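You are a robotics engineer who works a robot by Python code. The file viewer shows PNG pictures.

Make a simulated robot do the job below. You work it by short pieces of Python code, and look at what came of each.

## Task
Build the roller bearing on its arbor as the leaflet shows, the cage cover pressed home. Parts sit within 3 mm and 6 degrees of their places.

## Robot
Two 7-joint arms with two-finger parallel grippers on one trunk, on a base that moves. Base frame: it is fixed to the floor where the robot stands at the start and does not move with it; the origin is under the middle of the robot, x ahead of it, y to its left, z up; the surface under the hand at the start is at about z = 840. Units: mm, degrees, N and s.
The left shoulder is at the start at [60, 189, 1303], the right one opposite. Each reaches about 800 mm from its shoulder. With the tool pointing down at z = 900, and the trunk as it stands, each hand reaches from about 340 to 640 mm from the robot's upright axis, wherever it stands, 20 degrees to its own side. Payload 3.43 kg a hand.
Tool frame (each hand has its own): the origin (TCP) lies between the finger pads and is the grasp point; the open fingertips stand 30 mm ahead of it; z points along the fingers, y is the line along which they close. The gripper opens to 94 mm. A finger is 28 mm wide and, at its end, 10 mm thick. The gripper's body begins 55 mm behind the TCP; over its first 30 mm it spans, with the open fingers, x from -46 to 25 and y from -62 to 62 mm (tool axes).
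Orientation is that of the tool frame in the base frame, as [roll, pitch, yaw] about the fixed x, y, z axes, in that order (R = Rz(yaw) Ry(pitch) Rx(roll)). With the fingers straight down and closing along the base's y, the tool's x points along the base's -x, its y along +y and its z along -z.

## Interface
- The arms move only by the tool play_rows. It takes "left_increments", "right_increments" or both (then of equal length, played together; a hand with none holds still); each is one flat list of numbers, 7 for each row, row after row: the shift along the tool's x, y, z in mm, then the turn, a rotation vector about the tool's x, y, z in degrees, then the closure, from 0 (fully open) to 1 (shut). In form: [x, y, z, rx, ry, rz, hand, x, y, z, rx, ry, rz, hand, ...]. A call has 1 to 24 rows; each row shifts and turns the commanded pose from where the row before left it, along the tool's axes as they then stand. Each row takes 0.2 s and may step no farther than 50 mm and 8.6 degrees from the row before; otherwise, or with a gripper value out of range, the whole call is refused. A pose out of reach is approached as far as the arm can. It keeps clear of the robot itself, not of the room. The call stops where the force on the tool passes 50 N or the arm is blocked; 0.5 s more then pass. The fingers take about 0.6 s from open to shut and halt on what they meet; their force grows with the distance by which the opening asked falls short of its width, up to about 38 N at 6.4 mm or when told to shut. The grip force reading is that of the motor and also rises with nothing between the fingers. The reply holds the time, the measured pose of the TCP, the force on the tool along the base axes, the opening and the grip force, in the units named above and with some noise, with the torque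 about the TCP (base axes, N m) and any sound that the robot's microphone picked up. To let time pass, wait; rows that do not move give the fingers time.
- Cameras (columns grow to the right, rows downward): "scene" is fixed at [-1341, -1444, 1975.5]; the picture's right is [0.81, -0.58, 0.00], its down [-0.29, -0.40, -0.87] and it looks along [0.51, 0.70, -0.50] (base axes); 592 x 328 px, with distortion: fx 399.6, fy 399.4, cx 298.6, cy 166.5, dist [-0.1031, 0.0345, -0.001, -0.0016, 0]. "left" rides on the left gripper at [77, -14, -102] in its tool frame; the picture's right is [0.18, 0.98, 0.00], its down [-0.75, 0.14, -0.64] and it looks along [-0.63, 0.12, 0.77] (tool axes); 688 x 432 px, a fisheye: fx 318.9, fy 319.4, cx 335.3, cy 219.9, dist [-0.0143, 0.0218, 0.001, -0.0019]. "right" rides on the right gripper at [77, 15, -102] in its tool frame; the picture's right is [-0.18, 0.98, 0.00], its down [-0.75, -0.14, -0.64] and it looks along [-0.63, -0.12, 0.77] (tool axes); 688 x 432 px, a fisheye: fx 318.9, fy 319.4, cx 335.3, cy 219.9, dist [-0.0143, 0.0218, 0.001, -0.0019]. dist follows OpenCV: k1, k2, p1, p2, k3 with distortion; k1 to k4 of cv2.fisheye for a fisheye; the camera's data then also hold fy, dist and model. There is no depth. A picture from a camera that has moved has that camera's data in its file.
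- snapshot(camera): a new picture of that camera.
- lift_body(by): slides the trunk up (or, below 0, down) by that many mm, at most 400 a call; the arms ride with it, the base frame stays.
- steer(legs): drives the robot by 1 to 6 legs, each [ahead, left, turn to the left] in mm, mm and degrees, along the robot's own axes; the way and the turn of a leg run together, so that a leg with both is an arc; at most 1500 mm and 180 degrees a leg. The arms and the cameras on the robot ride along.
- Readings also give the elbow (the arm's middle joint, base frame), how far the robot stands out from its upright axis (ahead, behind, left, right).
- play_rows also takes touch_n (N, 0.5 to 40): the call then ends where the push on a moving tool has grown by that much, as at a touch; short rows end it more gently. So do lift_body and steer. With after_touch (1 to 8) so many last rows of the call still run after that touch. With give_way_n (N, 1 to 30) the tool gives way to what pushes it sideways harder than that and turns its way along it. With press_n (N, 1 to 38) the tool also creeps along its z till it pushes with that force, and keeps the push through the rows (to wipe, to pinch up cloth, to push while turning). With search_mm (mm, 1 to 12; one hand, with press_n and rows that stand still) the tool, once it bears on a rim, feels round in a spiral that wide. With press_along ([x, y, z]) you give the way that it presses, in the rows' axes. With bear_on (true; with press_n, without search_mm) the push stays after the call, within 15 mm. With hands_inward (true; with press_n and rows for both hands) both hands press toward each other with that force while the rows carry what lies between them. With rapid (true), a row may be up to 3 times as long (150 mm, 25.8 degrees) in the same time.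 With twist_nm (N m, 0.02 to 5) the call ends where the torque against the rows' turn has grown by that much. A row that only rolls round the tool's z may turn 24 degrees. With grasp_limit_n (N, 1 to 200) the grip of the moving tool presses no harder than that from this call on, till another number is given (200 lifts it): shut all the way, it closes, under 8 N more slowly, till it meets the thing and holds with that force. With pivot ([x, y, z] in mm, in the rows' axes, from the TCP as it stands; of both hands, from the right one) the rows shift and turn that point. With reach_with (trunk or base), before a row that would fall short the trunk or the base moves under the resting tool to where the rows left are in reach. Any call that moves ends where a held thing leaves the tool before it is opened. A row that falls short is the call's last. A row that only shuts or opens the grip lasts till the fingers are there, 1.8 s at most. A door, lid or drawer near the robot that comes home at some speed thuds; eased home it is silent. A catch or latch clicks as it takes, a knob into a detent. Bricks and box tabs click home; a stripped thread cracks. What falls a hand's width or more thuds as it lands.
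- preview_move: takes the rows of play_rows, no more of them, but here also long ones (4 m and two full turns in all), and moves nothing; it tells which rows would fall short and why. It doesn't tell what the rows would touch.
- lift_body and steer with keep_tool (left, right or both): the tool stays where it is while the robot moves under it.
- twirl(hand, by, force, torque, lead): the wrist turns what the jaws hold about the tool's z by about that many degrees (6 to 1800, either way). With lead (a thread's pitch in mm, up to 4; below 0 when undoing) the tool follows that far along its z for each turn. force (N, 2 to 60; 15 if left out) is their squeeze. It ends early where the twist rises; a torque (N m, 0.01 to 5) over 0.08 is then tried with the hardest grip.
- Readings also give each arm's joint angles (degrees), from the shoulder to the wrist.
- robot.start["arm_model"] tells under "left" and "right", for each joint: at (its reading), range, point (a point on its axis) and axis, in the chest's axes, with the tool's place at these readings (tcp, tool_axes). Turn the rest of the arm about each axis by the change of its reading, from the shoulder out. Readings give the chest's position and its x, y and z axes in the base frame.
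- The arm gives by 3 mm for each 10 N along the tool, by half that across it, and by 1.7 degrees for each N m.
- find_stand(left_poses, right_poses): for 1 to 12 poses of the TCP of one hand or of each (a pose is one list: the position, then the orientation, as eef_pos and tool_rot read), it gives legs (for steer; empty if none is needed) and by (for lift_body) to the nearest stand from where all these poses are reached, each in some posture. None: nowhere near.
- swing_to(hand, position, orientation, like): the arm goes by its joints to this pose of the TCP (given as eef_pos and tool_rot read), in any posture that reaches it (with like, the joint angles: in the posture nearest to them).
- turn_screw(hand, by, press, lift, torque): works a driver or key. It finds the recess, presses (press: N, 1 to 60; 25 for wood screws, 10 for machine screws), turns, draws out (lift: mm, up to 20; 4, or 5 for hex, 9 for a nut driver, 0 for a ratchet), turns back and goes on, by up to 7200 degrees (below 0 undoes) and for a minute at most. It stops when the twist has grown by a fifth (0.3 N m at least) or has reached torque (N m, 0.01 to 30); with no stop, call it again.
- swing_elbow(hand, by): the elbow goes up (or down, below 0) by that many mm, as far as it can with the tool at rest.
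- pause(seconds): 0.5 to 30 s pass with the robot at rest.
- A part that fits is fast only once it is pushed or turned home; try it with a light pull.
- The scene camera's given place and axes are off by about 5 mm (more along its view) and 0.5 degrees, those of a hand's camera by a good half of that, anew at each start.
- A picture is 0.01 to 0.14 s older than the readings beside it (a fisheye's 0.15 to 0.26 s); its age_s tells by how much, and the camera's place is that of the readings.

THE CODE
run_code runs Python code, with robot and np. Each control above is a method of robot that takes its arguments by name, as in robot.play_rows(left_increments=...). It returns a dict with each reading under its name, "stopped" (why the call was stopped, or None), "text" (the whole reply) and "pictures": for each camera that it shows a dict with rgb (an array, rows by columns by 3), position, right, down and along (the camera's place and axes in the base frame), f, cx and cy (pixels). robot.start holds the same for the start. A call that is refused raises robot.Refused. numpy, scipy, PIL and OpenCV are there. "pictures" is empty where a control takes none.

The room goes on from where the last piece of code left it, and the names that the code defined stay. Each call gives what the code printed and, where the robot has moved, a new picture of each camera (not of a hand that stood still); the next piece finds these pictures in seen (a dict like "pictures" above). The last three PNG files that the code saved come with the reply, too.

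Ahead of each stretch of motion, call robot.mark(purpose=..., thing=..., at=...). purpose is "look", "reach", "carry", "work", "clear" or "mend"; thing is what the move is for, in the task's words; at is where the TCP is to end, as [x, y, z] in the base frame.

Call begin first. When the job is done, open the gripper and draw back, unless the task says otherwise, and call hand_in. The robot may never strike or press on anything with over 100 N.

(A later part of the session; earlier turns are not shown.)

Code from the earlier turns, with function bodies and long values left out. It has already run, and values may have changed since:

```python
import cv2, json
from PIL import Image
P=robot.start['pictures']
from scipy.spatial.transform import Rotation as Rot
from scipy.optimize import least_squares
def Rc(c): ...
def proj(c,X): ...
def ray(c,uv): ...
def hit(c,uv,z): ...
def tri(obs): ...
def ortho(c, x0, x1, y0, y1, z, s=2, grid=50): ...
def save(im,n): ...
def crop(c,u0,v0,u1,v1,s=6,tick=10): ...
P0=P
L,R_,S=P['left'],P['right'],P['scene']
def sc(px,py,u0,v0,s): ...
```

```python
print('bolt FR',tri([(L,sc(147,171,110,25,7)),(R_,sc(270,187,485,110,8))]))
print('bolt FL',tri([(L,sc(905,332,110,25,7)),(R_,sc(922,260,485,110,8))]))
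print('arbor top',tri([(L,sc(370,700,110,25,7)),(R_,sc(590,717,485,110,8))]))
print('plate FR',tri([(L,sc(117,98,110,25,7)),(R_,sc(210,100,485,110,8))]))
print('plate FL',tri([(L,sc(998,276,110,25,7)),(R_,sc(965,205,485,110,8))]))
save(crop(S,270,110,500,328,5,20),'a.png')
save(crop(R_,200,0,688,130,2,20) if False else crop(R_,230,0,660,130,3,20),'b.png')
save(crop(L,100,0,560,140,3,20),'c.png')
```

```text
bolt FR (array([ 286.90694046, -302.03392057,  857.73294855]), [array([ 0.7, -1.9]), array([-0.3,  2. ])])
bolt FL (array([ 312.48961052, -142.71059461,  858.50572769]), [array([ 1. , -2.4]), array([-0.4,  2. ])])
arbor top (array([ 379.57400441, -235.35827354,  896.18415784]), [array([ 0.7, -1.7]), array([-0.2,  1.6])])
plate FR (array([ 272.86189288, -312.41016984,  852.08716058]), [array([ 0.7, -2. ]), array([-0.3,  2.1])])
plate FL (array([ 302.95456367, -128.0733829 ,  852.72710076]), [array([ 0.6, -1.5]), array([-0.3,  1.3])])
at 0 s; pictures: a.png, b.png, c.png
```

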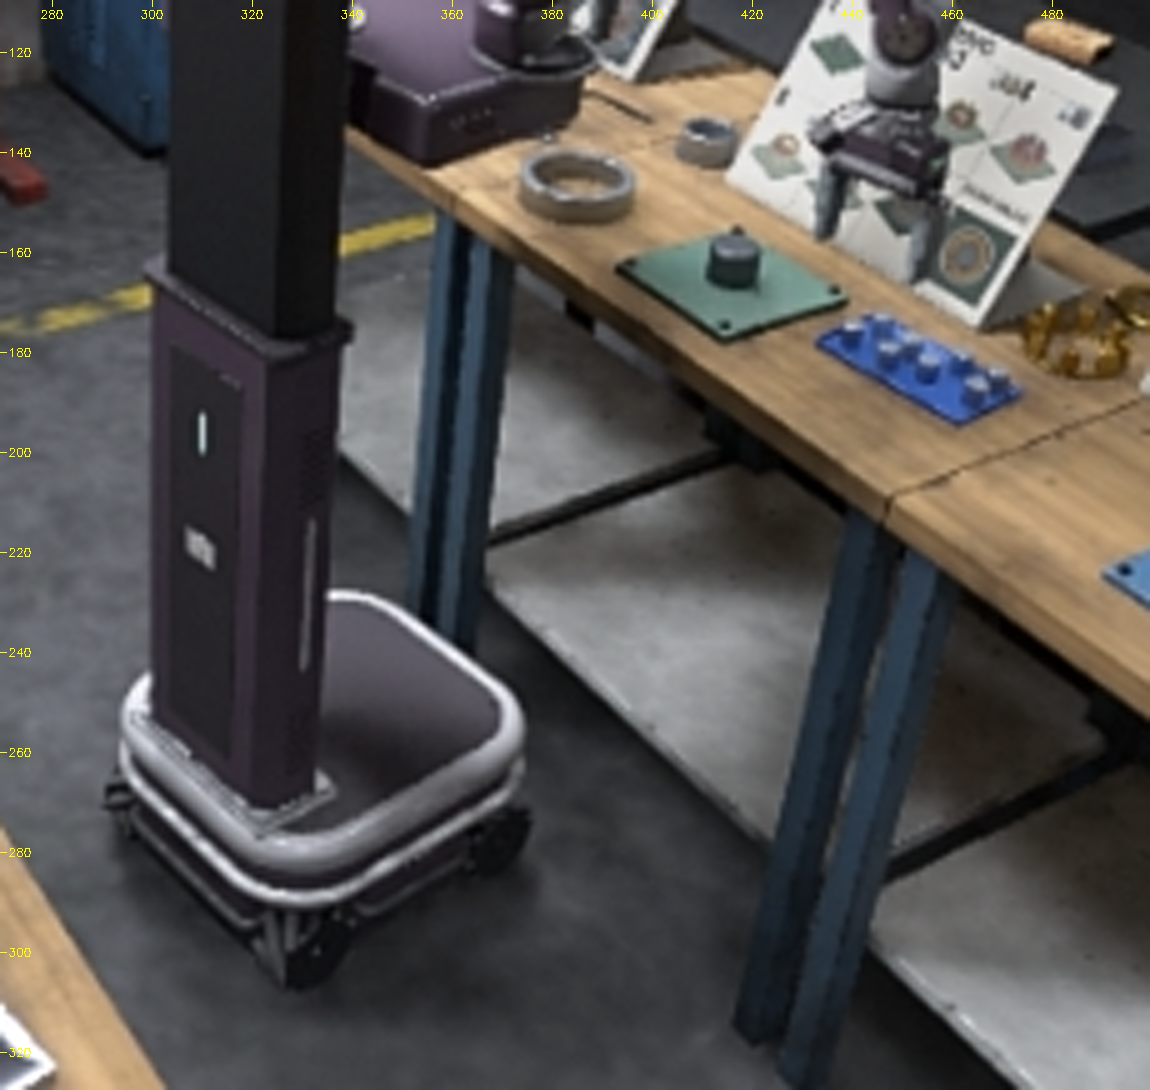

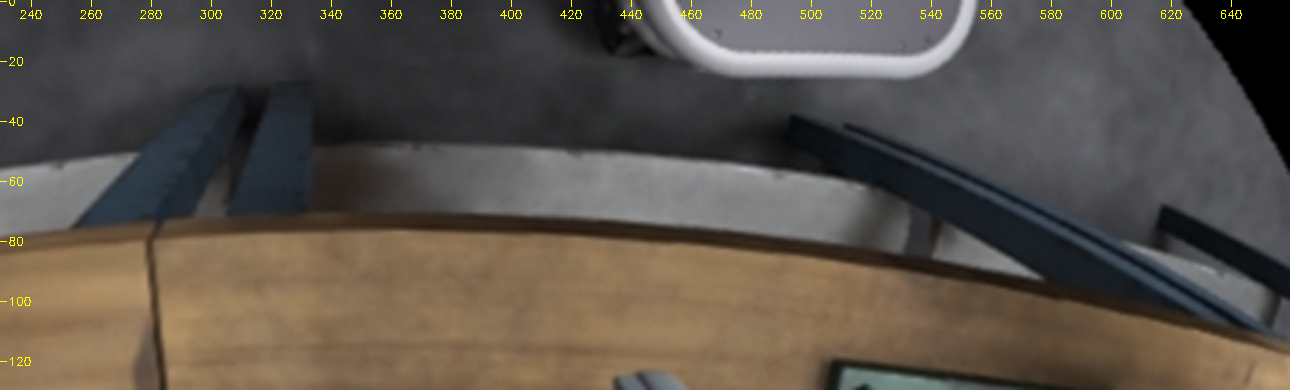

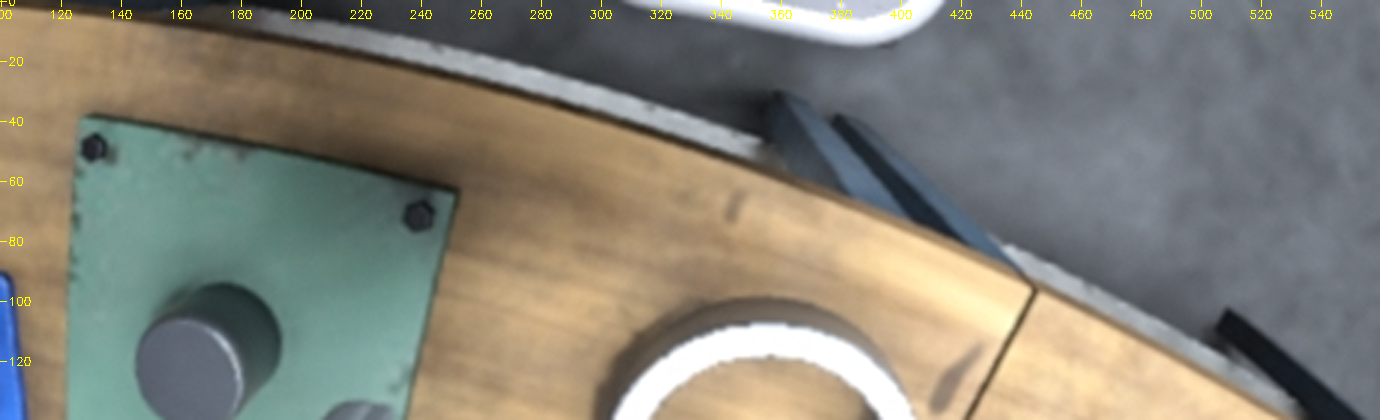

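```python
r3=lambda x,y: sc(x,y,230,0,3); s5=lambda x,y: sc(x,y,270,110,5); l3=lambda x,y: sc(x,y,100,0,3)
print('leg R foot', hit(R_,r3(275,83),0),hit(R_,r3(310,83),0), hit(R_,r3(243,88),0))
print('leg L foot', hit(R_,r3(790,116),0),hit(R_,r3(792,138),0), hit(L,l3(777,91),0),hit(L,l3(765,100),0))
for z in (100,150,200,250):
    print(z,'shelf',hit(R_,r3(400,144),z),hit(R_,r3(800,175),z),'scene',hit(S,s5(490,590),z),hit(S,s5(765,843),z))
print('edge',hit(R_,r3(150,234),840),hit(R_,r3(600,228),840),hit(L,l3(1037,290),840))
for z in (250,280,310): print('base',z,hit(R_,r3(810,77),z),hit(R_,r3(973,10),z),hit(R_,r3(660,5),z),hit(L,l3(800,36),z), hit(S,s5(450,645),z),hit(S,s5(430,805),z))
print('cone leaflet BL',hit(S,sc(303,503,460,125,8),840),hit(L,sc(40,92,20,160,4),840))
print('cage',hit(L,sc(125,125,20,160,4),845))
def pose(p,yaw): return list(p)+[180,0,yaw]
for lp,rp in [([pose([630,5,890],180),pose([380,-235,900],180),pose([400,20,880],180)],[pose([560,-550,880],180),pose([680,-550,870],180),pose([380,-235,890],180),pose([380,-550,880],180)]),]:
    print(robot.find_stand(left_poses=lp,right_poses=rp))
```

```text
leg R foot [ 198.52146986 -582.20510364    0.        ] [ 206.71295874 -541.1288187     0.        ] [ 196.73433887 -621.06421419    0.        ]
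leg L foot [306.68503812  69.80534977   0.        ] [336.99090954  72.16712625   0.        ] [315.04146959  68.42781905   0.        ] [329.83648229  56.21749036   0.        ]
100 shelf [ 285.52471613 -452.84171942  100.        ] [364.67930248  34.42871228 100.        ] scene [446.96657831 154.65970644 100.        ] [ 369.09968025 -432.74297962  100.        ]
150 shelf [ 276.99416361 -455.58530794  150.        ] [352.58033473   9.71819419 150.        ] scene [399.3001806  112.04014615 150.        ] [ 323.50917958 -459.70264425  150.        ]
200 shelf [ 268.46361108 -458.32889646  200.        ] [340.48136699 -14.9923239  200.        ] scene [351.63378288  69.42058587 200.        ] [ 277.91867891 -486.66230889  200.        ]
250 shelf [ 259.93305855 -461.07248498  250.        ] [328.38239925 -39.70284199 250.        ] scene [303.96738517  26.80102558 250.        ] [ 232.32817823 -513.62197352  250.        ]
edge [ 175.88890283 -594.23791099  840.        ] [ 202.89400668 -419.63485886  840.        ] [302.2308983  129.00880686 840.        ]
base 250 [221.07618437 -26.06165891 250.        ] [138.90846284 182.19795644 250.        ] [ 143.56857987 -186.58080052  250.        ] [232.08124561  56.61554552 250.        ] [179.49862041 -25.75005888 250.        ] [ -43.20934745 -228.80768222  250.        ]
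base 280 [217.17326962 -41.31465675 280.        ] [137.57569891 160.43073854 280.        ] [ 142.09005063 -196.81286806  280.        ] [231.35902491  53.65796643 280.        ] [153.06282869 -50.40812798 280.        ] [ -65.77307946 -249.9353377   280.        ]
base 310 [213.27035488 -56.5676546  310.        ] [136.24293498 138.66352063 310.        ] [ 140.61152139 -207.04493561  310.        ] [230.63680421  50.70038734 310.        ] [126.62703697 -75.06619708 310.        ] [ -88.33681147 -271.06299318  310.        ]
cone leaflet BL [ 543.63169912 -649.89606805  840.        ] [ 563.01517247 -648.7011201   840.        ]
cage [ 572.084464   -574.58653204  845.        ]
{'stopped': None, 'text': 'legs: None\nby: None', 'legs': None, 'by': None, 'pictures': {}}
at 0 s; pictures: scene
```

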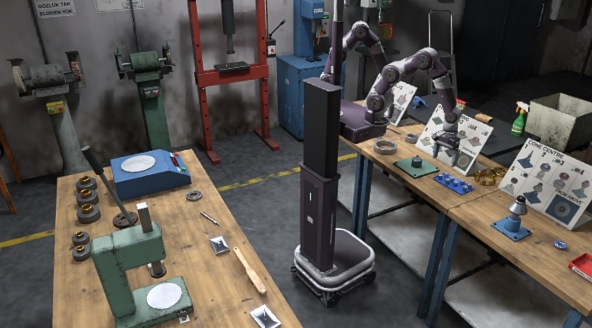

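```python
AM=robot.start['arm_model']
def fk(hand,q):
    m=AM[hand]; p=np.array(m['tcp'],float); R=np.array(m['tool_axes'],float).T
    pts=[np.array(x,float) for x in m['point']]
    for j in range(6,-1,-1):
        Rj=Rot.from_rotvec(np.array(m['axis'][j])*np.radians(q[j]-m['at'][j])).as_matrix(); o=np.array(m['point'][j])
        p=o+Rj@(p-o); R=Rj@R
        for k in range(j+1,7): pts[k]=o+Rj@(pts[k]-o)
    return p,R,pts
def RM(rpy): return Rot.from_euler('xyz',rpy,degrees=True).as_matrix()
def Rz(a): return Rot.from_euler('z',a,degrees=True).as_matrix()
def ik(hand,p,R,chest,head,q0=None):
    m=AM[hand]; lo,hi=np.array(m['range']).T
    pl=Rz(-head)@(np.array(p)-chest); Rl=Rz(-head)@R
    q0=np.clip(m['at'] if q0 is None else q0,lo+2.1,hi-2.1)
    def f(q):
        a,b,_=fk(hand,q); return np.r_[a-pl,200*Rot.from_matrix(b.T@Rl).as_rotvec(),0.002*(q-q0)]
    s=least_squares(f,q0,bounds=(lo+2,hi-2)); return np.round(s.x),round(np.linalg.norm(s.fun[:6]),1)
HB=-9.5; U=Rz(HB)[:,0]; V=Rz(HB)[:,1]
def B(u,v,z): return u*U+v*V+np.array([0,0,z])
def uv(p): return np.array([np.dot(p,U),np.dot(p,V),p[2]])
def tool(yaw,tilt=0):
    # yaw: base heading that the camera looks toward (-tool x); tilt: fingers lean that way
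    return Rz(yaw)@RM([0,-tilt,0])@RM([180,0,180])
for zc in (1303,1220):
  ch=B(80,-200,zc); print('chest',zc,ch)
  for h,n,p,R in [('left','inner',B(622,112,885),tool(HB-60)),('left','inner',B(622,112,885),tool(HB+60)),('left','inner hi',B(622,112,1000),tool(HB-60)),('left','arbor',B(413,-170,900),tool(HB-45)),('left','arbor hi',B(413,-170,1000),tool(HB-45)),('left','outer',B(396,23,890),tool(HB)),
     ('right','cage',B(610,-459,885),tool(HB)),('right','cage hi',B(610,-459,1000),tool(HB)),('right','cover',B(716,-435,870),tool(HB)),('right','cover',B(716,-435,870),tool(HB,10)),('right','cover',B(762,-480,870),tool(HB,20)),('right','roller',B(470,-400,890),tool(HB)),('right','arbor',B(370,-170,920),tool(HB+90)),('right','arbor',B(370,-170,920),tool(HB-90))]:
    print(h,n,*ik(h,p,R,ch,HB))
```

```text
chest 1303 [  45.89332695 -210.46092878 1303.        ]
left inner [ 14.  84.   3.  60.  -0.  34. -74.] 0.0
left inner [14. 84.  3. 60. -0. 34. 46.] 0.0
left inner hi [ 14.  64.   5.  73.  -0.  38. -74.] 0.0
left arbor [-30.  58.  24. 101.   1.  -3. -16.] 0.0
left arbor hi [-30.  39.  24. 112.  -1.   6. -14.] 0.0
left outer [  7.  54.  35. 105.   0. -13.  -8.] 0.0
right cage [ 9. 76. 13. 61.  0. 29. -9.] 0.0
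right cage hi [ 9. 57. 15. 74.  0. 35. -9.] 0.0
right cover [  5. 110. -12.  25.   0.  53.  -5.] 21.2
right cover [  5. 105.  -7.  28.   1.  43.  -6.] 0.0
right cover [ 10. 114. -12.  20.   5.  37. -13.] 13.0
right roller [  2.  58.  28.  94.  35.   0. -37.] 0.0
right arbor [-43.  48.  35.  97.  12.   0. -59.] 0.0
right arbor [-43.  49.  33.  98. 102.   0.  31.] 0.0
chest 1220 [  45.89332695 -210.46092878 1220.        ]
left inner [ 14.  69.   5.  70.  -0.  36. -74.] 0.0
left inner [14. 69.  5. 70. -0. 36. 46.] 0.0
left inner hi [ 14.  54.   3.  77.  -0.  45. -74.] 0.0
left arbor [-30.  42.  24. 111.  -1.   4. -14.] 0.0
left arbor hi [-30.  25.  19. 118.  -0.  17. -14.] 0.0
left outer [  7.  38.  32. 117.   1.  -7.  -8.] 0.0
right cage [ 9. 61. 15. 71.  0. 32. -9.] 0.0
right cage hi [ 9. 46. 13. 78.  0. 42. -9.] 0.0
right cover [  5.  94. -12.  43.   0.  53.  -5.] 10.9
right cover [ 5. 81.  3. 47.  2. 38. -6.] 0.0
right cover [ 10.  91.  -3.  37.   6.  36. -14.] 0.0
right roller [  2.  40.  32. 101.   1.   7.  -3.] 0.0
right arbor [-43.  32.  33. 106.   1.   8. -47.] 0.0
right arbor [-43.  34.  31. 108.   1.   8. 133.] 0.0
at 0 s; pictures: none, as the robot has not moved
```

```python
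print('cone base',uv(hit(S,sc(415,815,460,125,8),850)),uv(hit(R_,[127,190],850)))
tgt=B(82,-200,0)[:2]-np.array([0.8,2.3]); th=-9.3
loc=(Rz(0.2-th/2)@np.r_[tgt,0])[:2]
print(loc)
robot.mark(purpose="reach",thing="inner ring",at=list(np.round(B(82+285,-226,1148))))
r=robot.steer(legs=[[float(loc[0]),float(loc[1]),th]])
print(r['text'])
LOG=[('start',P0)]
```

```text
cone base [ 413.74614485 -822.45793573  850.        ] [ 412.21052215 -824.79003627  850.        ]
[  64.91367202 -208.3487424 ]
clock: 2.4
left_eef_pos: [325.0, -288.9, 1148.5]
left_tool_rot: [179.9, -0.1, 170.7]
left_wrist_force: [0.3, 1.1, 0.3]
left_ft_torque: [0.01, 0.02, 0.0]
left_width: 94.1
left_finger_force: 0.1
left_joint angles: [-43.6, 15.7, 14.1, 122.1, 0.0, 28.1, 43.6]
left_elbow: [229.4, -162.6, 1574.6]
right_eef_pos: [135.0, -765.1, 1108.1]
right_tool_rot: [179.9, -0.1, 170.6]
right_wrist_force: [0.1, 0.1, 0.2]
right_ft_torque: [-0.03, -0.02, 0.0]
right_width: 94.1
right_finger_force: 0.0
right_joint angles: [71.5, 22.4, 23.2, 106.3, -0.1, 28.1, -71.4]
right_elbow: [107.4, -607.9, 1537.4]
trunk travel left (down, up): [-875.0, 115.0]
robot x, y, heading: [50.3, -211.5, -9.2]
stands out: [340.0, 246.0, 279.0, 591.0]
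chest position: [48.2, -217.4, 1302.6]
chest axes: [[0.9868, -0.1619, -0.0007], [0.1619, 0.9868, 0.0021], [0.0003, -0.0022, 1.0]]
at 2 s; pictures: scene, right, left
```

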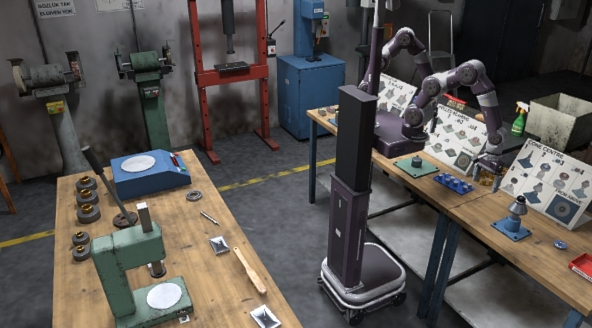

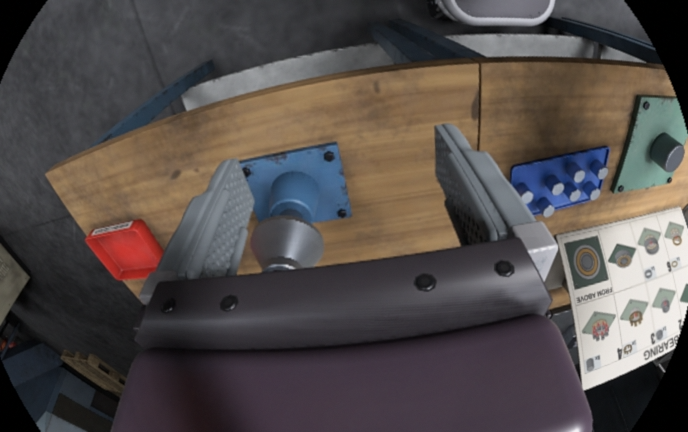

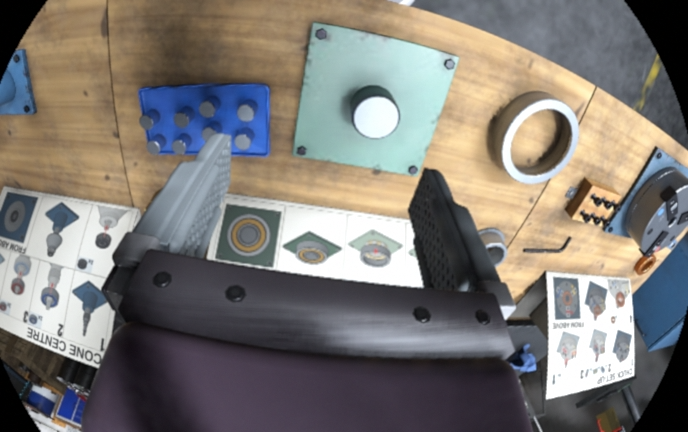

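```python
def snap(cam,n=4):
    cs=[robot.snapshot(camera=cam)['pictures'][cam] for i in range(n)]
    c=dict(cs[-1]); c['rgb']=np.clip(np.mean([x['rgb'].astype(float) for x in cs],0)+.5,0,255).astype(np.uint8)
    for k in ('position','right','down','along'): c[k]=np.mean([x[k] for x in cs],0)
    c['spread']=np.std([x['position'] for x in cs],0)
    return c
t=robot.snapshot(camera='left'); print(t.keys(), t['text'])
L1,R1,S1=snap('left',6),snap('right',6),snap('scene',6)
print(L1['spread'],R1['spread'])
def planeview(c,O,ex,ey,w,h,s):
    a,b=np.meshgrid(np.arange(0,w,1/s),np.arange(0,h,1/s))
    X=O+a[...,None]*ex+b[...,None]*ey
    q=proj(c,X).astype(np.float32); return cv2.remap(c['rgb'],q[...,0],q[...,1],cv2.INTER_LANCZOS4)
BL=np.array([593,-52,840.]);BR=np.array([528,-465,840.]);TR=np.array([672,-487,1100.])
ex=(BR-BL)/np.linalg.norm(BR-BL); ey=(BR-TR); ey-=ex*(ey@ex); ey/=np.linalg.norm(ey)
O=BL-ey*310-ex*10
save(planeview(R1,O,ex,ey,440,320,2.8),'a.png');save(planeview(L1,O+ey*150,ex,ey,440,170,3),'b.png');save(planeview(S1,O,ex,ey,440,320,2.2),'c.png')
```

```text
dict_keys(['stopped', 'text', 'taken', 'pictures']) taken
[0.00000000e+00 5.68434189e-14 0.00000000e+00] [0.00000000e+00 1.13686838e-13 2.27373675e-13]
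at 2 s; pictures: a.png, b.png, c.png
```

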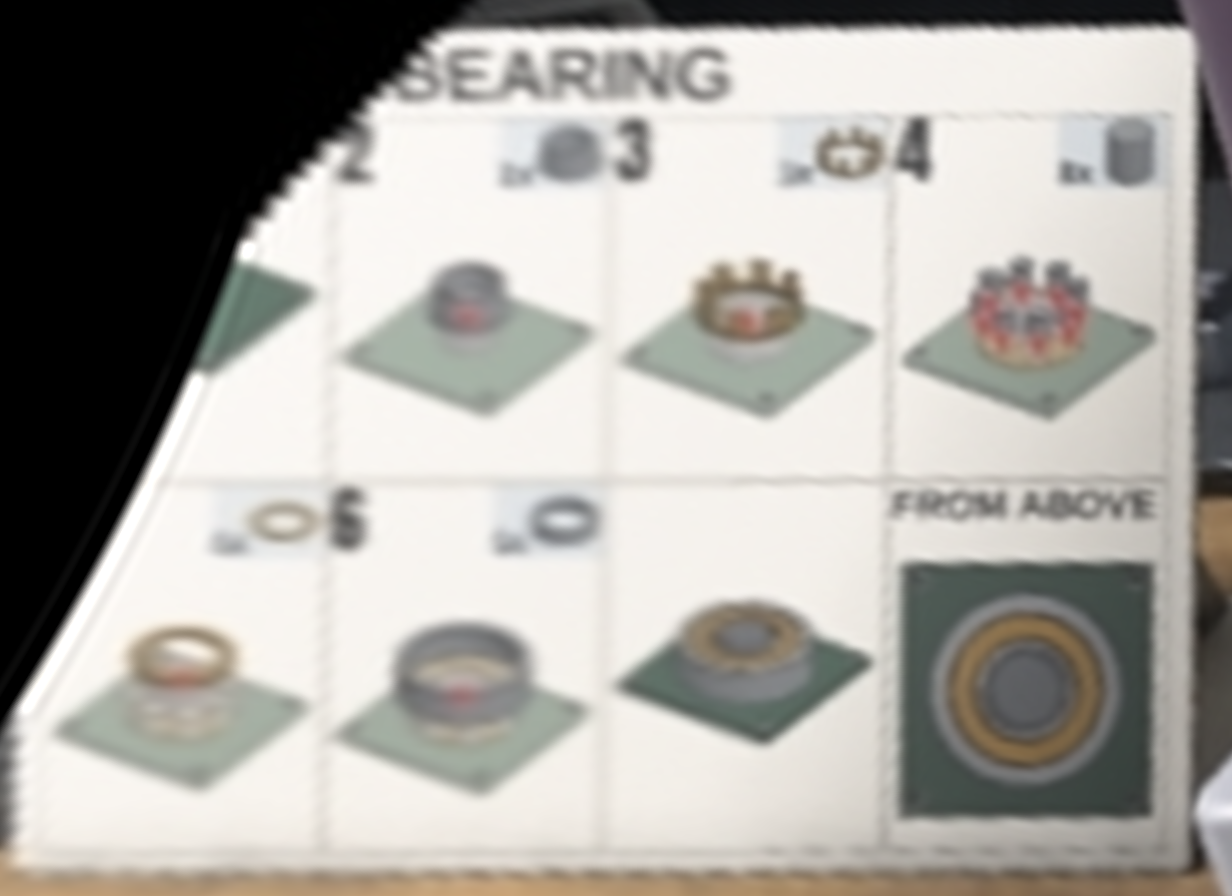

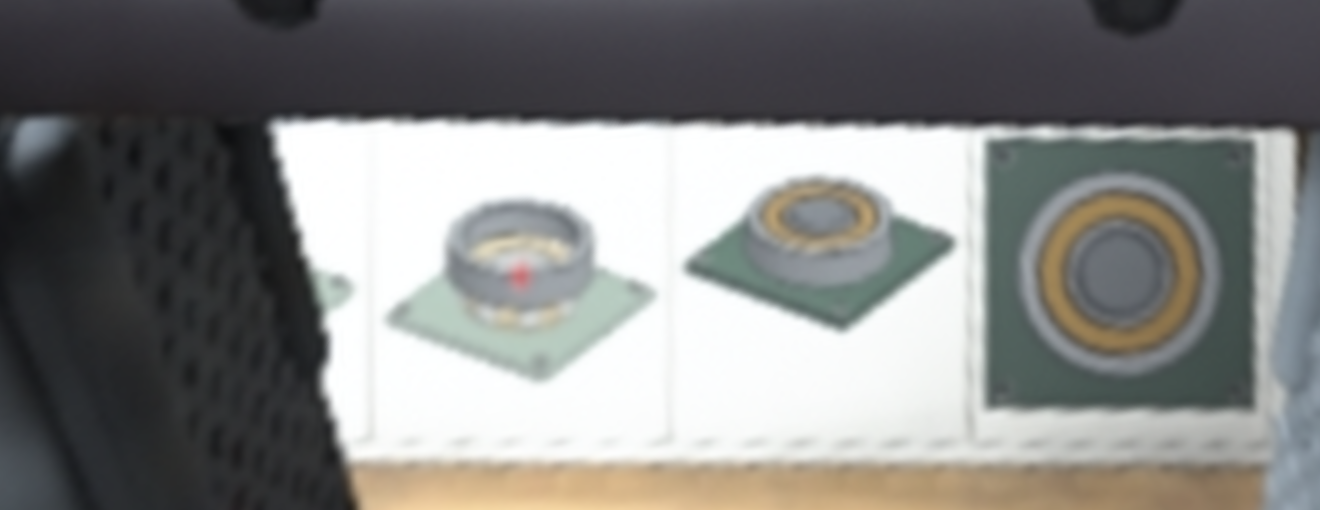

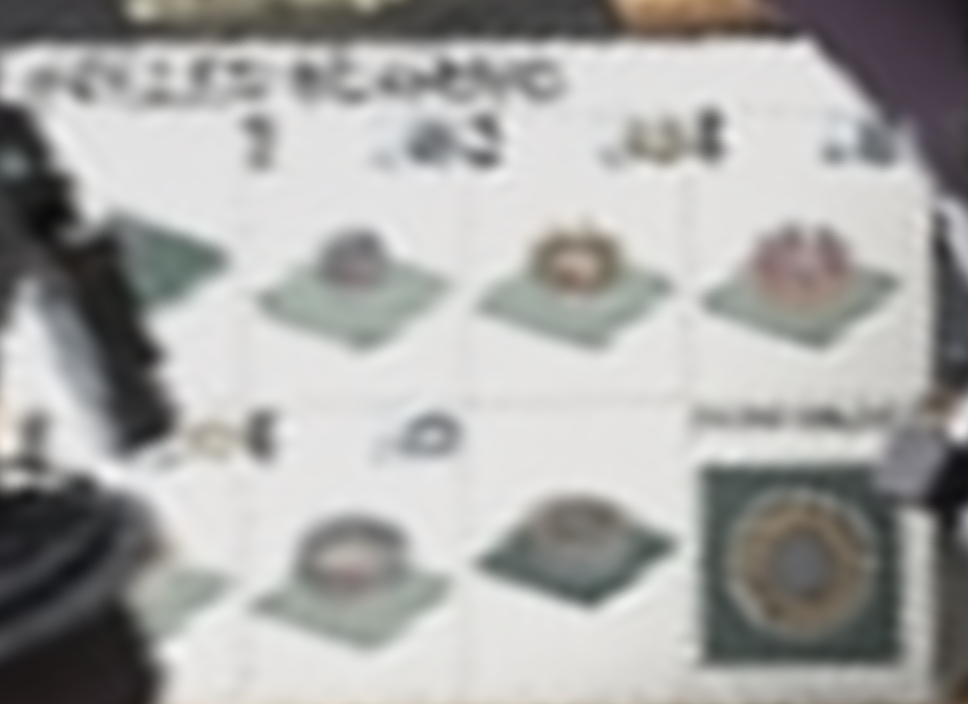

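```python
L0,R0,S0=P0['left'],P0['right'],P0['scene']
def circ(c3,r,n=120,a0=0,a1=360):
    a=np.radians(np.linspace(a0,a1,n)); return np.array(c3,float)+np.stack([r*np.cos(a),r*np.sin(a),0*a],1)
def overlay(c,curves,box=None,s=8,pad=12,dots=True,gamma=1.0,pts=None):
    Q=[proj(c,k) for k in curves]
    if box is None:
        A=np.concatenate(Q); box=[int(max(0,A[:,0].min()-pad)),int(max(0,A[:,1].min()-pad)),int(min(c['rgb'].shape[1],A[:,0].max()+pad)),int(min(c['rgb'].shape[0],A[:,1].max()+pad))]
    cc=dict(c)
    if gamma!=1: cc['rgb']=(255*(c['rgb']/255.)**gamma).astype(np.uint8)
    im=crop(cc,*box,s,10 if s>=5 else 20)
    cols=[(255,0,0),(0,255,0),(0,255,255),(255,0,255),(255,160,0),(80,80,255)]
    for i,q in enumerate(Q):
        for p in (q-np.array(box[:2])+.5)*s:
            if abs(p).max()<1e4: cv2.circle(im,(int(round(p[0]*16-8)),int(round(p[1]*16-8))),14,cols[i%6],-1,cv2.LINE_AA,4)
    if pts is not None:
        for p in (np.array(pts)-np.array(box[:2])+.5)*s: cv2.circle(im,(int(p[0]),int(p[1])),2,(255,255,0),-1)
    return im
def hcat(ims):
    H=max(i.shape[0] for i in ims); return np.concatenate([np.pad(i,((0,H-i.shape[0]),(0,4),(0,0))) for i in ims],1)
def vcat(ims):
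    W=max(i.shape[1] for i in ims); return np.concatenate([np.pad(i,((0,4),(0,W-i.shape[1]),(0,0))) for i in ims],0)
c0=np.array([634,8,840.])
cv_=[circ(c0,41,50),circ(c0+[0,0,42],35,50),circ(c0+[0,0,42],28,50)]
save(hcat([overlay(c,cv_,s=8) for c in (L0,R0,L1)]),'a.png')
c1=np.array([381,-235,852.])
cv_=[circ(c1,27,50),circ(c1+[0,0,44],27,50)]
save(hcat([overlay(c,cv_,s=6) for c in (L0,R0,L1,R1)]),'b.png')
c2=np.array([405,20,840.])
cv_=[circ(c2,69,70),circ(c2+[0,0,38],69,70),circ(c2+[0,0,38],57,70)]
save(hcat([overlay(c,cv_,s=4) for c in (L0,R0,L1)]),'c.png')
```

```text
at 2 s; pictures: a.png, b.png, c.png
```

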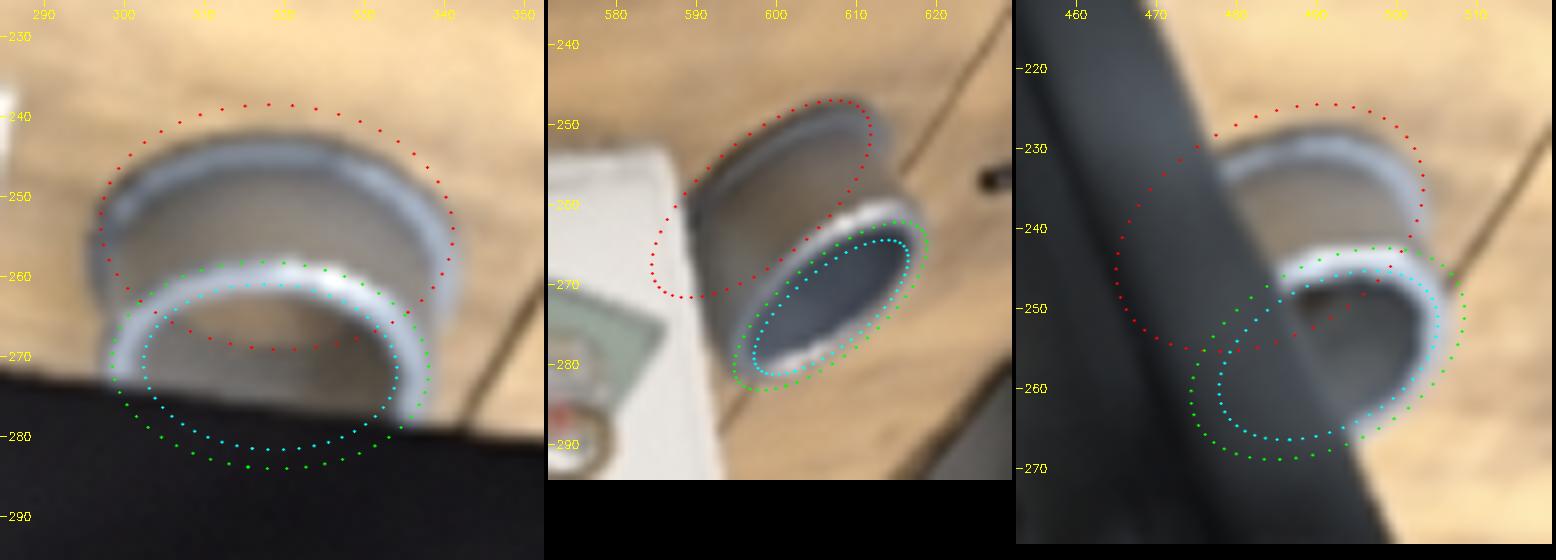

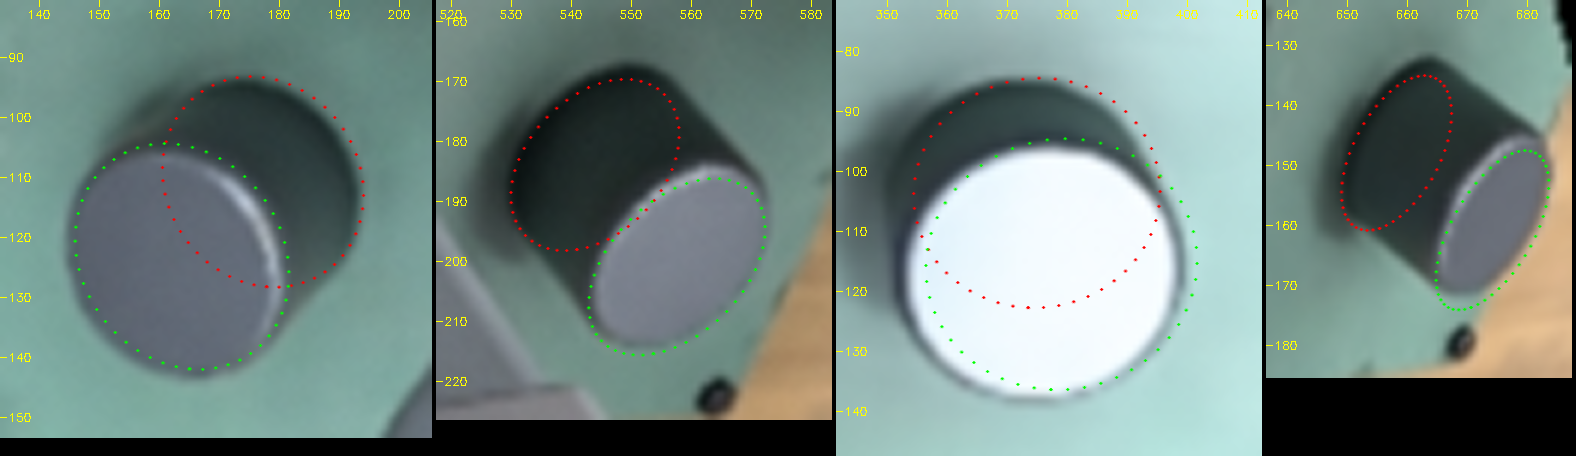

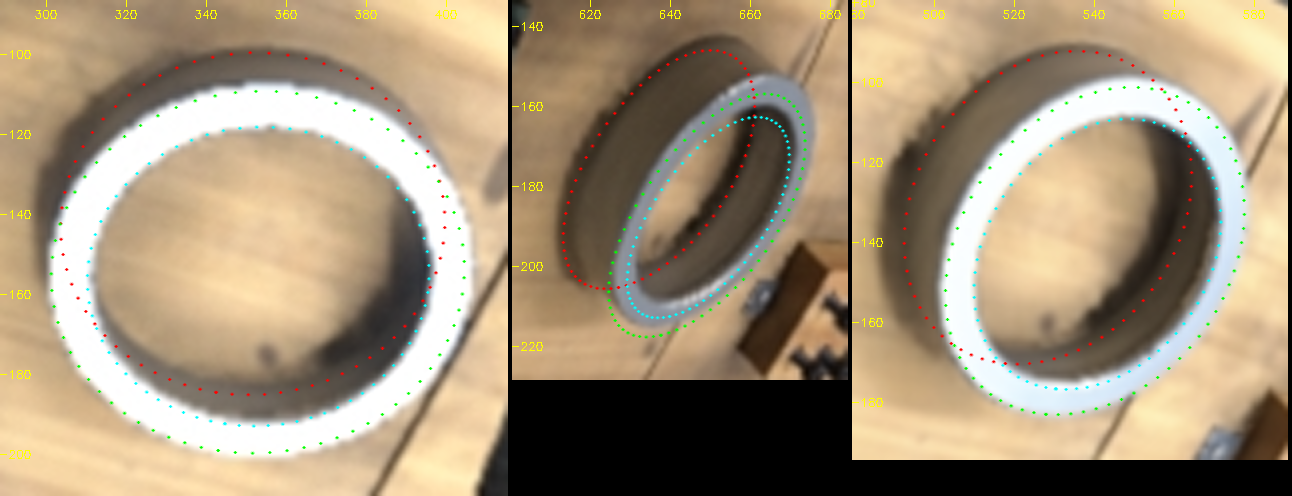

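```python
ST={}
def upd(r):
    for k,v in r.items():
        if k not in('pictures',): ST[k]=v
    return r
upd(r)
def cur(h): return np.array(ST[h+'_eef_pos'],float),RM(ST[h+'_tool_rot'])
def show(r,hs=('left','right')):
    if r.get('stopped'): print('STOPPED:',r['stopped'])
    for h in hs:
        p,R=cur(h); print(h,'uvz',np.round(uv(p),1),'rot',ST[h+'_tool_rot'],'F',ST[h+'_wrist_force'],'T',ST[h+'_ft_torque'],'w',ST[h+'_width'],'g',ST[h+'_finger_force'],'q',ST[h+'_joint angles'])
    known=('clock','left_','right_','trunk','robot x','stands','chest')
    for l in r['text'].split('\n'):
        if not l.startswith(known): print('  >',l)
    print('t',ST['clock'],'chest z',ST['chest position'][2])
from scipy.interpolate import PchipInterpolator
def path(p0,R0,g0,wps,n=None,v=38,w=7.5,blend=25,minrows=2):
    """wps: list of (p,R,g). Corner-rounded polyline, eased at both ends. returns absolute poses"""
    Ps=[np.array(p0,float)];Rs=[R0];Gs=[g0]
    for p,R,g in wps: Ps.append(np.array(p,float));Rs.append(Rs[-1] if R is None else R);Gs.append(Gs[-1] if g is None else g)
    rv=[np.zeros(3)]
    for i in range(1,len(Ps)): rv.append(rv[-1]+Rot.from_matrix(Rs[i]@Rs[i-1].T).as_rotvec())
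    seg=[max(np.linalg.norm(Ps[i+1]-Ps[i])/v,np.degrees(np.linalg.norm(rv[i+1]-rv[i]))/w,1e-3) for i in range(len(Ps)-1)]
    T=np.r_[0,np.cumsum(seg)]
    def at(t):
        t=np.clip(t,0,T[-1]); i=min(np.searchsorted(T,t,'right')-1,len(seg)-1); f=(t-T[i])/seg[i]
        return Ps[i]+f*(Ps[i+1]-Ps[i]), Rot.from_rotvec(f*(rv[i+1]-rv[i])).as_matrix()@Rs[i], Gs[i]+f*(Gs[i+1]-Gs[i])
    if n is None: n=max(minrows,int(np.ceil(T[-1]+1.5)))
    sp=np.minimum(1,np.minimum(np.arange(n)+.8,np.arange(n)[::-1]+.6)/2.0); ts=np.cumsum(sp)/sp.sum()*T[-1]
    out=[]
    for t in ts:
        b=min(blend/v,t,T[-1]-t); p,R,g=at(t)
        if b>1e-6: p=np.mean([at(t+x)[0] for x in np.linspace(-b,b,9)],0)
        out.append((p,R,g))
    return out
def torows(p0,R0,poses):
    rows=[];p,R=np.array(p0,float),R0
    for q,Q,g in poses:
        rows+=list(R.T@(q-p))+list(np.degrees(Rot.from_matrix(R.T@Q).as_rotvec()))+[float(np.clip(g,0,1))]; p,R=q,Q
    return [round(float(x),4) for x in rows]
G={'left':0.,'right':0.}
def gw(w): return 1-w/94.
def plan(left=None,right=None,n=None,hold=0,**k):
    W={h:x for h,x in(('left',left),('right',right)) if x is not None}
    if n is None: n=max(len(path(*cur(h),G[h],x,**k)) for h,x in W.items())
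    out={}
    for h,x in W.items():
        ps=path(*cur(h),G[h],x,n=n,**k); ps+= [ps[-1]]*hold
        out[h+'_increments']=torows(*cur(h),ps)
    return out
def play(a,**k):
    r=upd(robot.play_rows(**a,**k))
    for h in G:
        if h+'_increments' in a: G[h]=a[h+'_increments'][-1]
    show(r,[h for h in G if h+'_increments' in a]); return r
def mark(pur,thing,p): robot.mark(purpose=pur,thing=thing,at=[round(float(x),1) for x in p])
print('chuck leaflet BR',uv(hit(L1,[546,272],840)),'cone leaflet BL',uv(hit(L1,[141,208],840)),'leaf BR',uv(BR),'BL',uv(BL))
for zc in (1180,1140):
  ch=np.array([48.2,-217.4,zc]); print(zc)
  for h,n,p,R in [('left','inner',B(628,112,875),tool(HB-70)),('left','inner hi',B(600,112,1000),tool(HB-70)),('left','arbor',B(413,-170,890),tool(HB-45)),('left','arbor hi',B(413,-170,1000),tool(HB-45)),('left','outer',B(396,23,890),tool(HB)),
     ('right','cage',B(610,-459,885),tool(HB)),('right','cage hi',B(610,-459,1000),tool(HB)),('right','cover',B(716,-435,870),tool(HB)),('right','cover',B(716,-435,870),tool(HB,10)),('right','cover',B(762,-480,870),tool(HB,20)),('right','roller',B(470,-400,890),tool(HB)),('right','arbor',B(370,-170,920),tool(HB+90))]:
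    print(h,n,*ik(h,p,R,ch,-9.3))
```

```text
chuck leaflet BR [691.73043651 345.05935726 840.        ] cone leaflet BL [ 666.10899559 -541.36132766  840.        ] leaf BR [ 597.50593434 -371.47766882  840.        ] BL [593.44983722  46.586379   840.        ]
1180
left inner [ 14.  66.   4.  71.  -0.  39. -85.] 0.0
left inner hi [ 15.  45.   4.  84.  -0.  46. -85.] 0.0
left arbor [-30.  36.  24. 114.  -1.   6. -15.] 0.0
left arbor hi [-30.  19.  16. 121.  -0.  23. -15.] 0.0
left outer [  8.  32.  27. 124.   2.  -3. -10.] 0.0
right cage [ 8. 55. 16. 76.  0. 34. -8.] 0.0
right cage hi [ 8. 41. 13. 80.  0. 46. -8.] 0.0
right cover [  4.  86. -12.  51.   0.  53.  -4.] 8.5
right cover [ 5. 73.  5. 54.  1. 38. -5.] 0.0
right cover [  9.  80.   1.  46.   6.  33. -13.] 0.0
right roller [  1.  32.  32. 106.   0.  11.  -2.] 0.0
right arbor [-44.  26.  31. 110.   0.  13. -46.] 0.0
1140
left inner [ 14.  60.   4.  74.  -0.  42. -85.] 0.0
left inner hi [ 15.  42.   2.  84.  -0.  51. -85.] 0.0
left arbor [-30.  29.  22. 117.  -0.  12. -15.] 0.0
left arbor hi [-30.  15.  13. 122.  -0.  31. -15.] 0.0
left outer [  8.  34.   9. 137. -25.   0.  17.] 0.0
right cage [ 8. 49. 15. 78.  0. 38. -8.] 0.0
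right cage hi [ 8. 38. 11. 80.  0. 51. -8.] 0.0
right cover [  4.  80. -12.  57.   0.  53.  -4.] 10.9
right cover [ 5. 67.  6. 57.  1. 41. -5.] 0.0
right cover [  9.  74.   2.  49.   5.  35. -13.] 0.0
right roller [  1.  26.  29. 109.   0.  16.  -2.] 0.0
right arbor [-44.  20.  28. 113.   0.  19. -46.] 0.0
at 2 s; pictures: none, as the robot has not moved
```

```python
pl=B(610,125,990); pr=B(605,-459,1015)
mark("reach","inner ring",pl)
r=upd(robot.lift_body(by=-110)); show(r)
a=plan(left=[(B(520,60,1030),tool(HB-50),0),(pl,tool(HB-70),0)],right=[(pr,tool(HB),0)])
print(robot.preview_move(**a)['text'])
r=play(a)
L2,R2=snap('left'),snap('right')
```

```text
left uvz [ 367.8 -230.1 1038.4] rot [179.9, 0.0, 170.7] F [0.0, -0.1, -0.3] T [-0.01, 0.0, 0.02] w 94.1 g 0.2 q [-43.7, 15.6, 14.3, 121.9, 0.0, 28.3, 43.7]
right uvz [ 256.3 -732.5  997.2] rot [179.9, 0.0, 170.6] F [-0.5, 0.1, 0.1] T [-0.01, -0.02, -0.01] w 94.1 g 0.0 q [71.5, 22.5, 23.1, 106.3, 0.0, 28.2, -71.5]
t 4.2 chest z 1191.9
every row is in reach
left uvz [609.8 124.8 990.7] rot [179.9, 0.0, 100.5] F [-0.1, 0.2, 0.3] T [0.03, 0.01, 0.0] w 94.1 g 0.1 q [16.6, 48.1, 6.7, 79.9, 0.1, 45.3, -86.9]
right uvz [ 606.7 -460.7 1014.8] rot [-180.0, -0.1, 170.6] F [0.5, -0.8, -0.5] T [0.02, 0.0, -0.01] w 94.1 g 0.0 q [8.5, 39.0, 13.9, 81.0, 0.1, 46.1, -8.6]
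  > left joints allow a turn about the tool's z of: [80.0, -260.0]
  > right joints allow a turn about the tool's z of: [180.0, -160.0]
t 8.3 chest z 1192.5
at 8 s; pictures: scene, right, left
```

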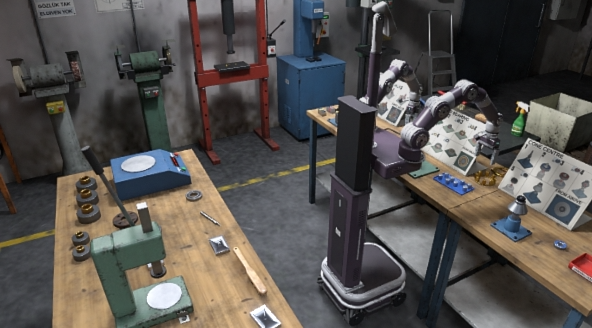

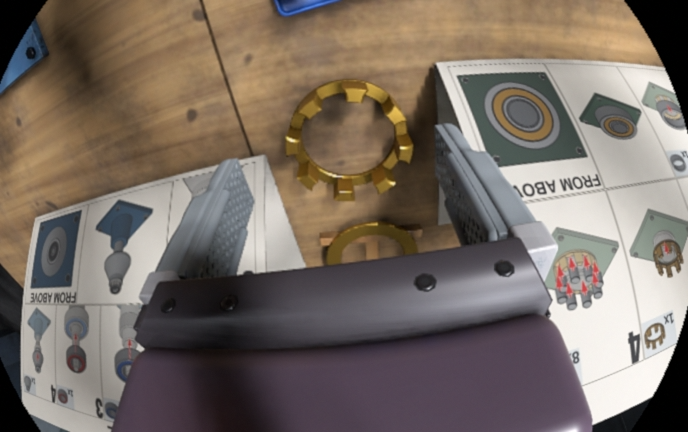

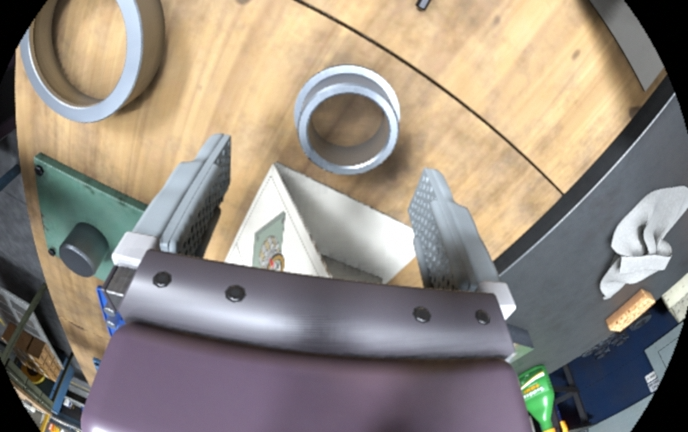

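```python
save(crop(R2,270,65,440,275,6,10),'a.png')
save(crop(L2,280,55,420,185,8,10),'b.png')
save(planeview(R2,O+ex*190,ex,ey,250,320,3.5),'c.png')
```

```text
at 8 s; pictures: a.png, b.png, c.png
```

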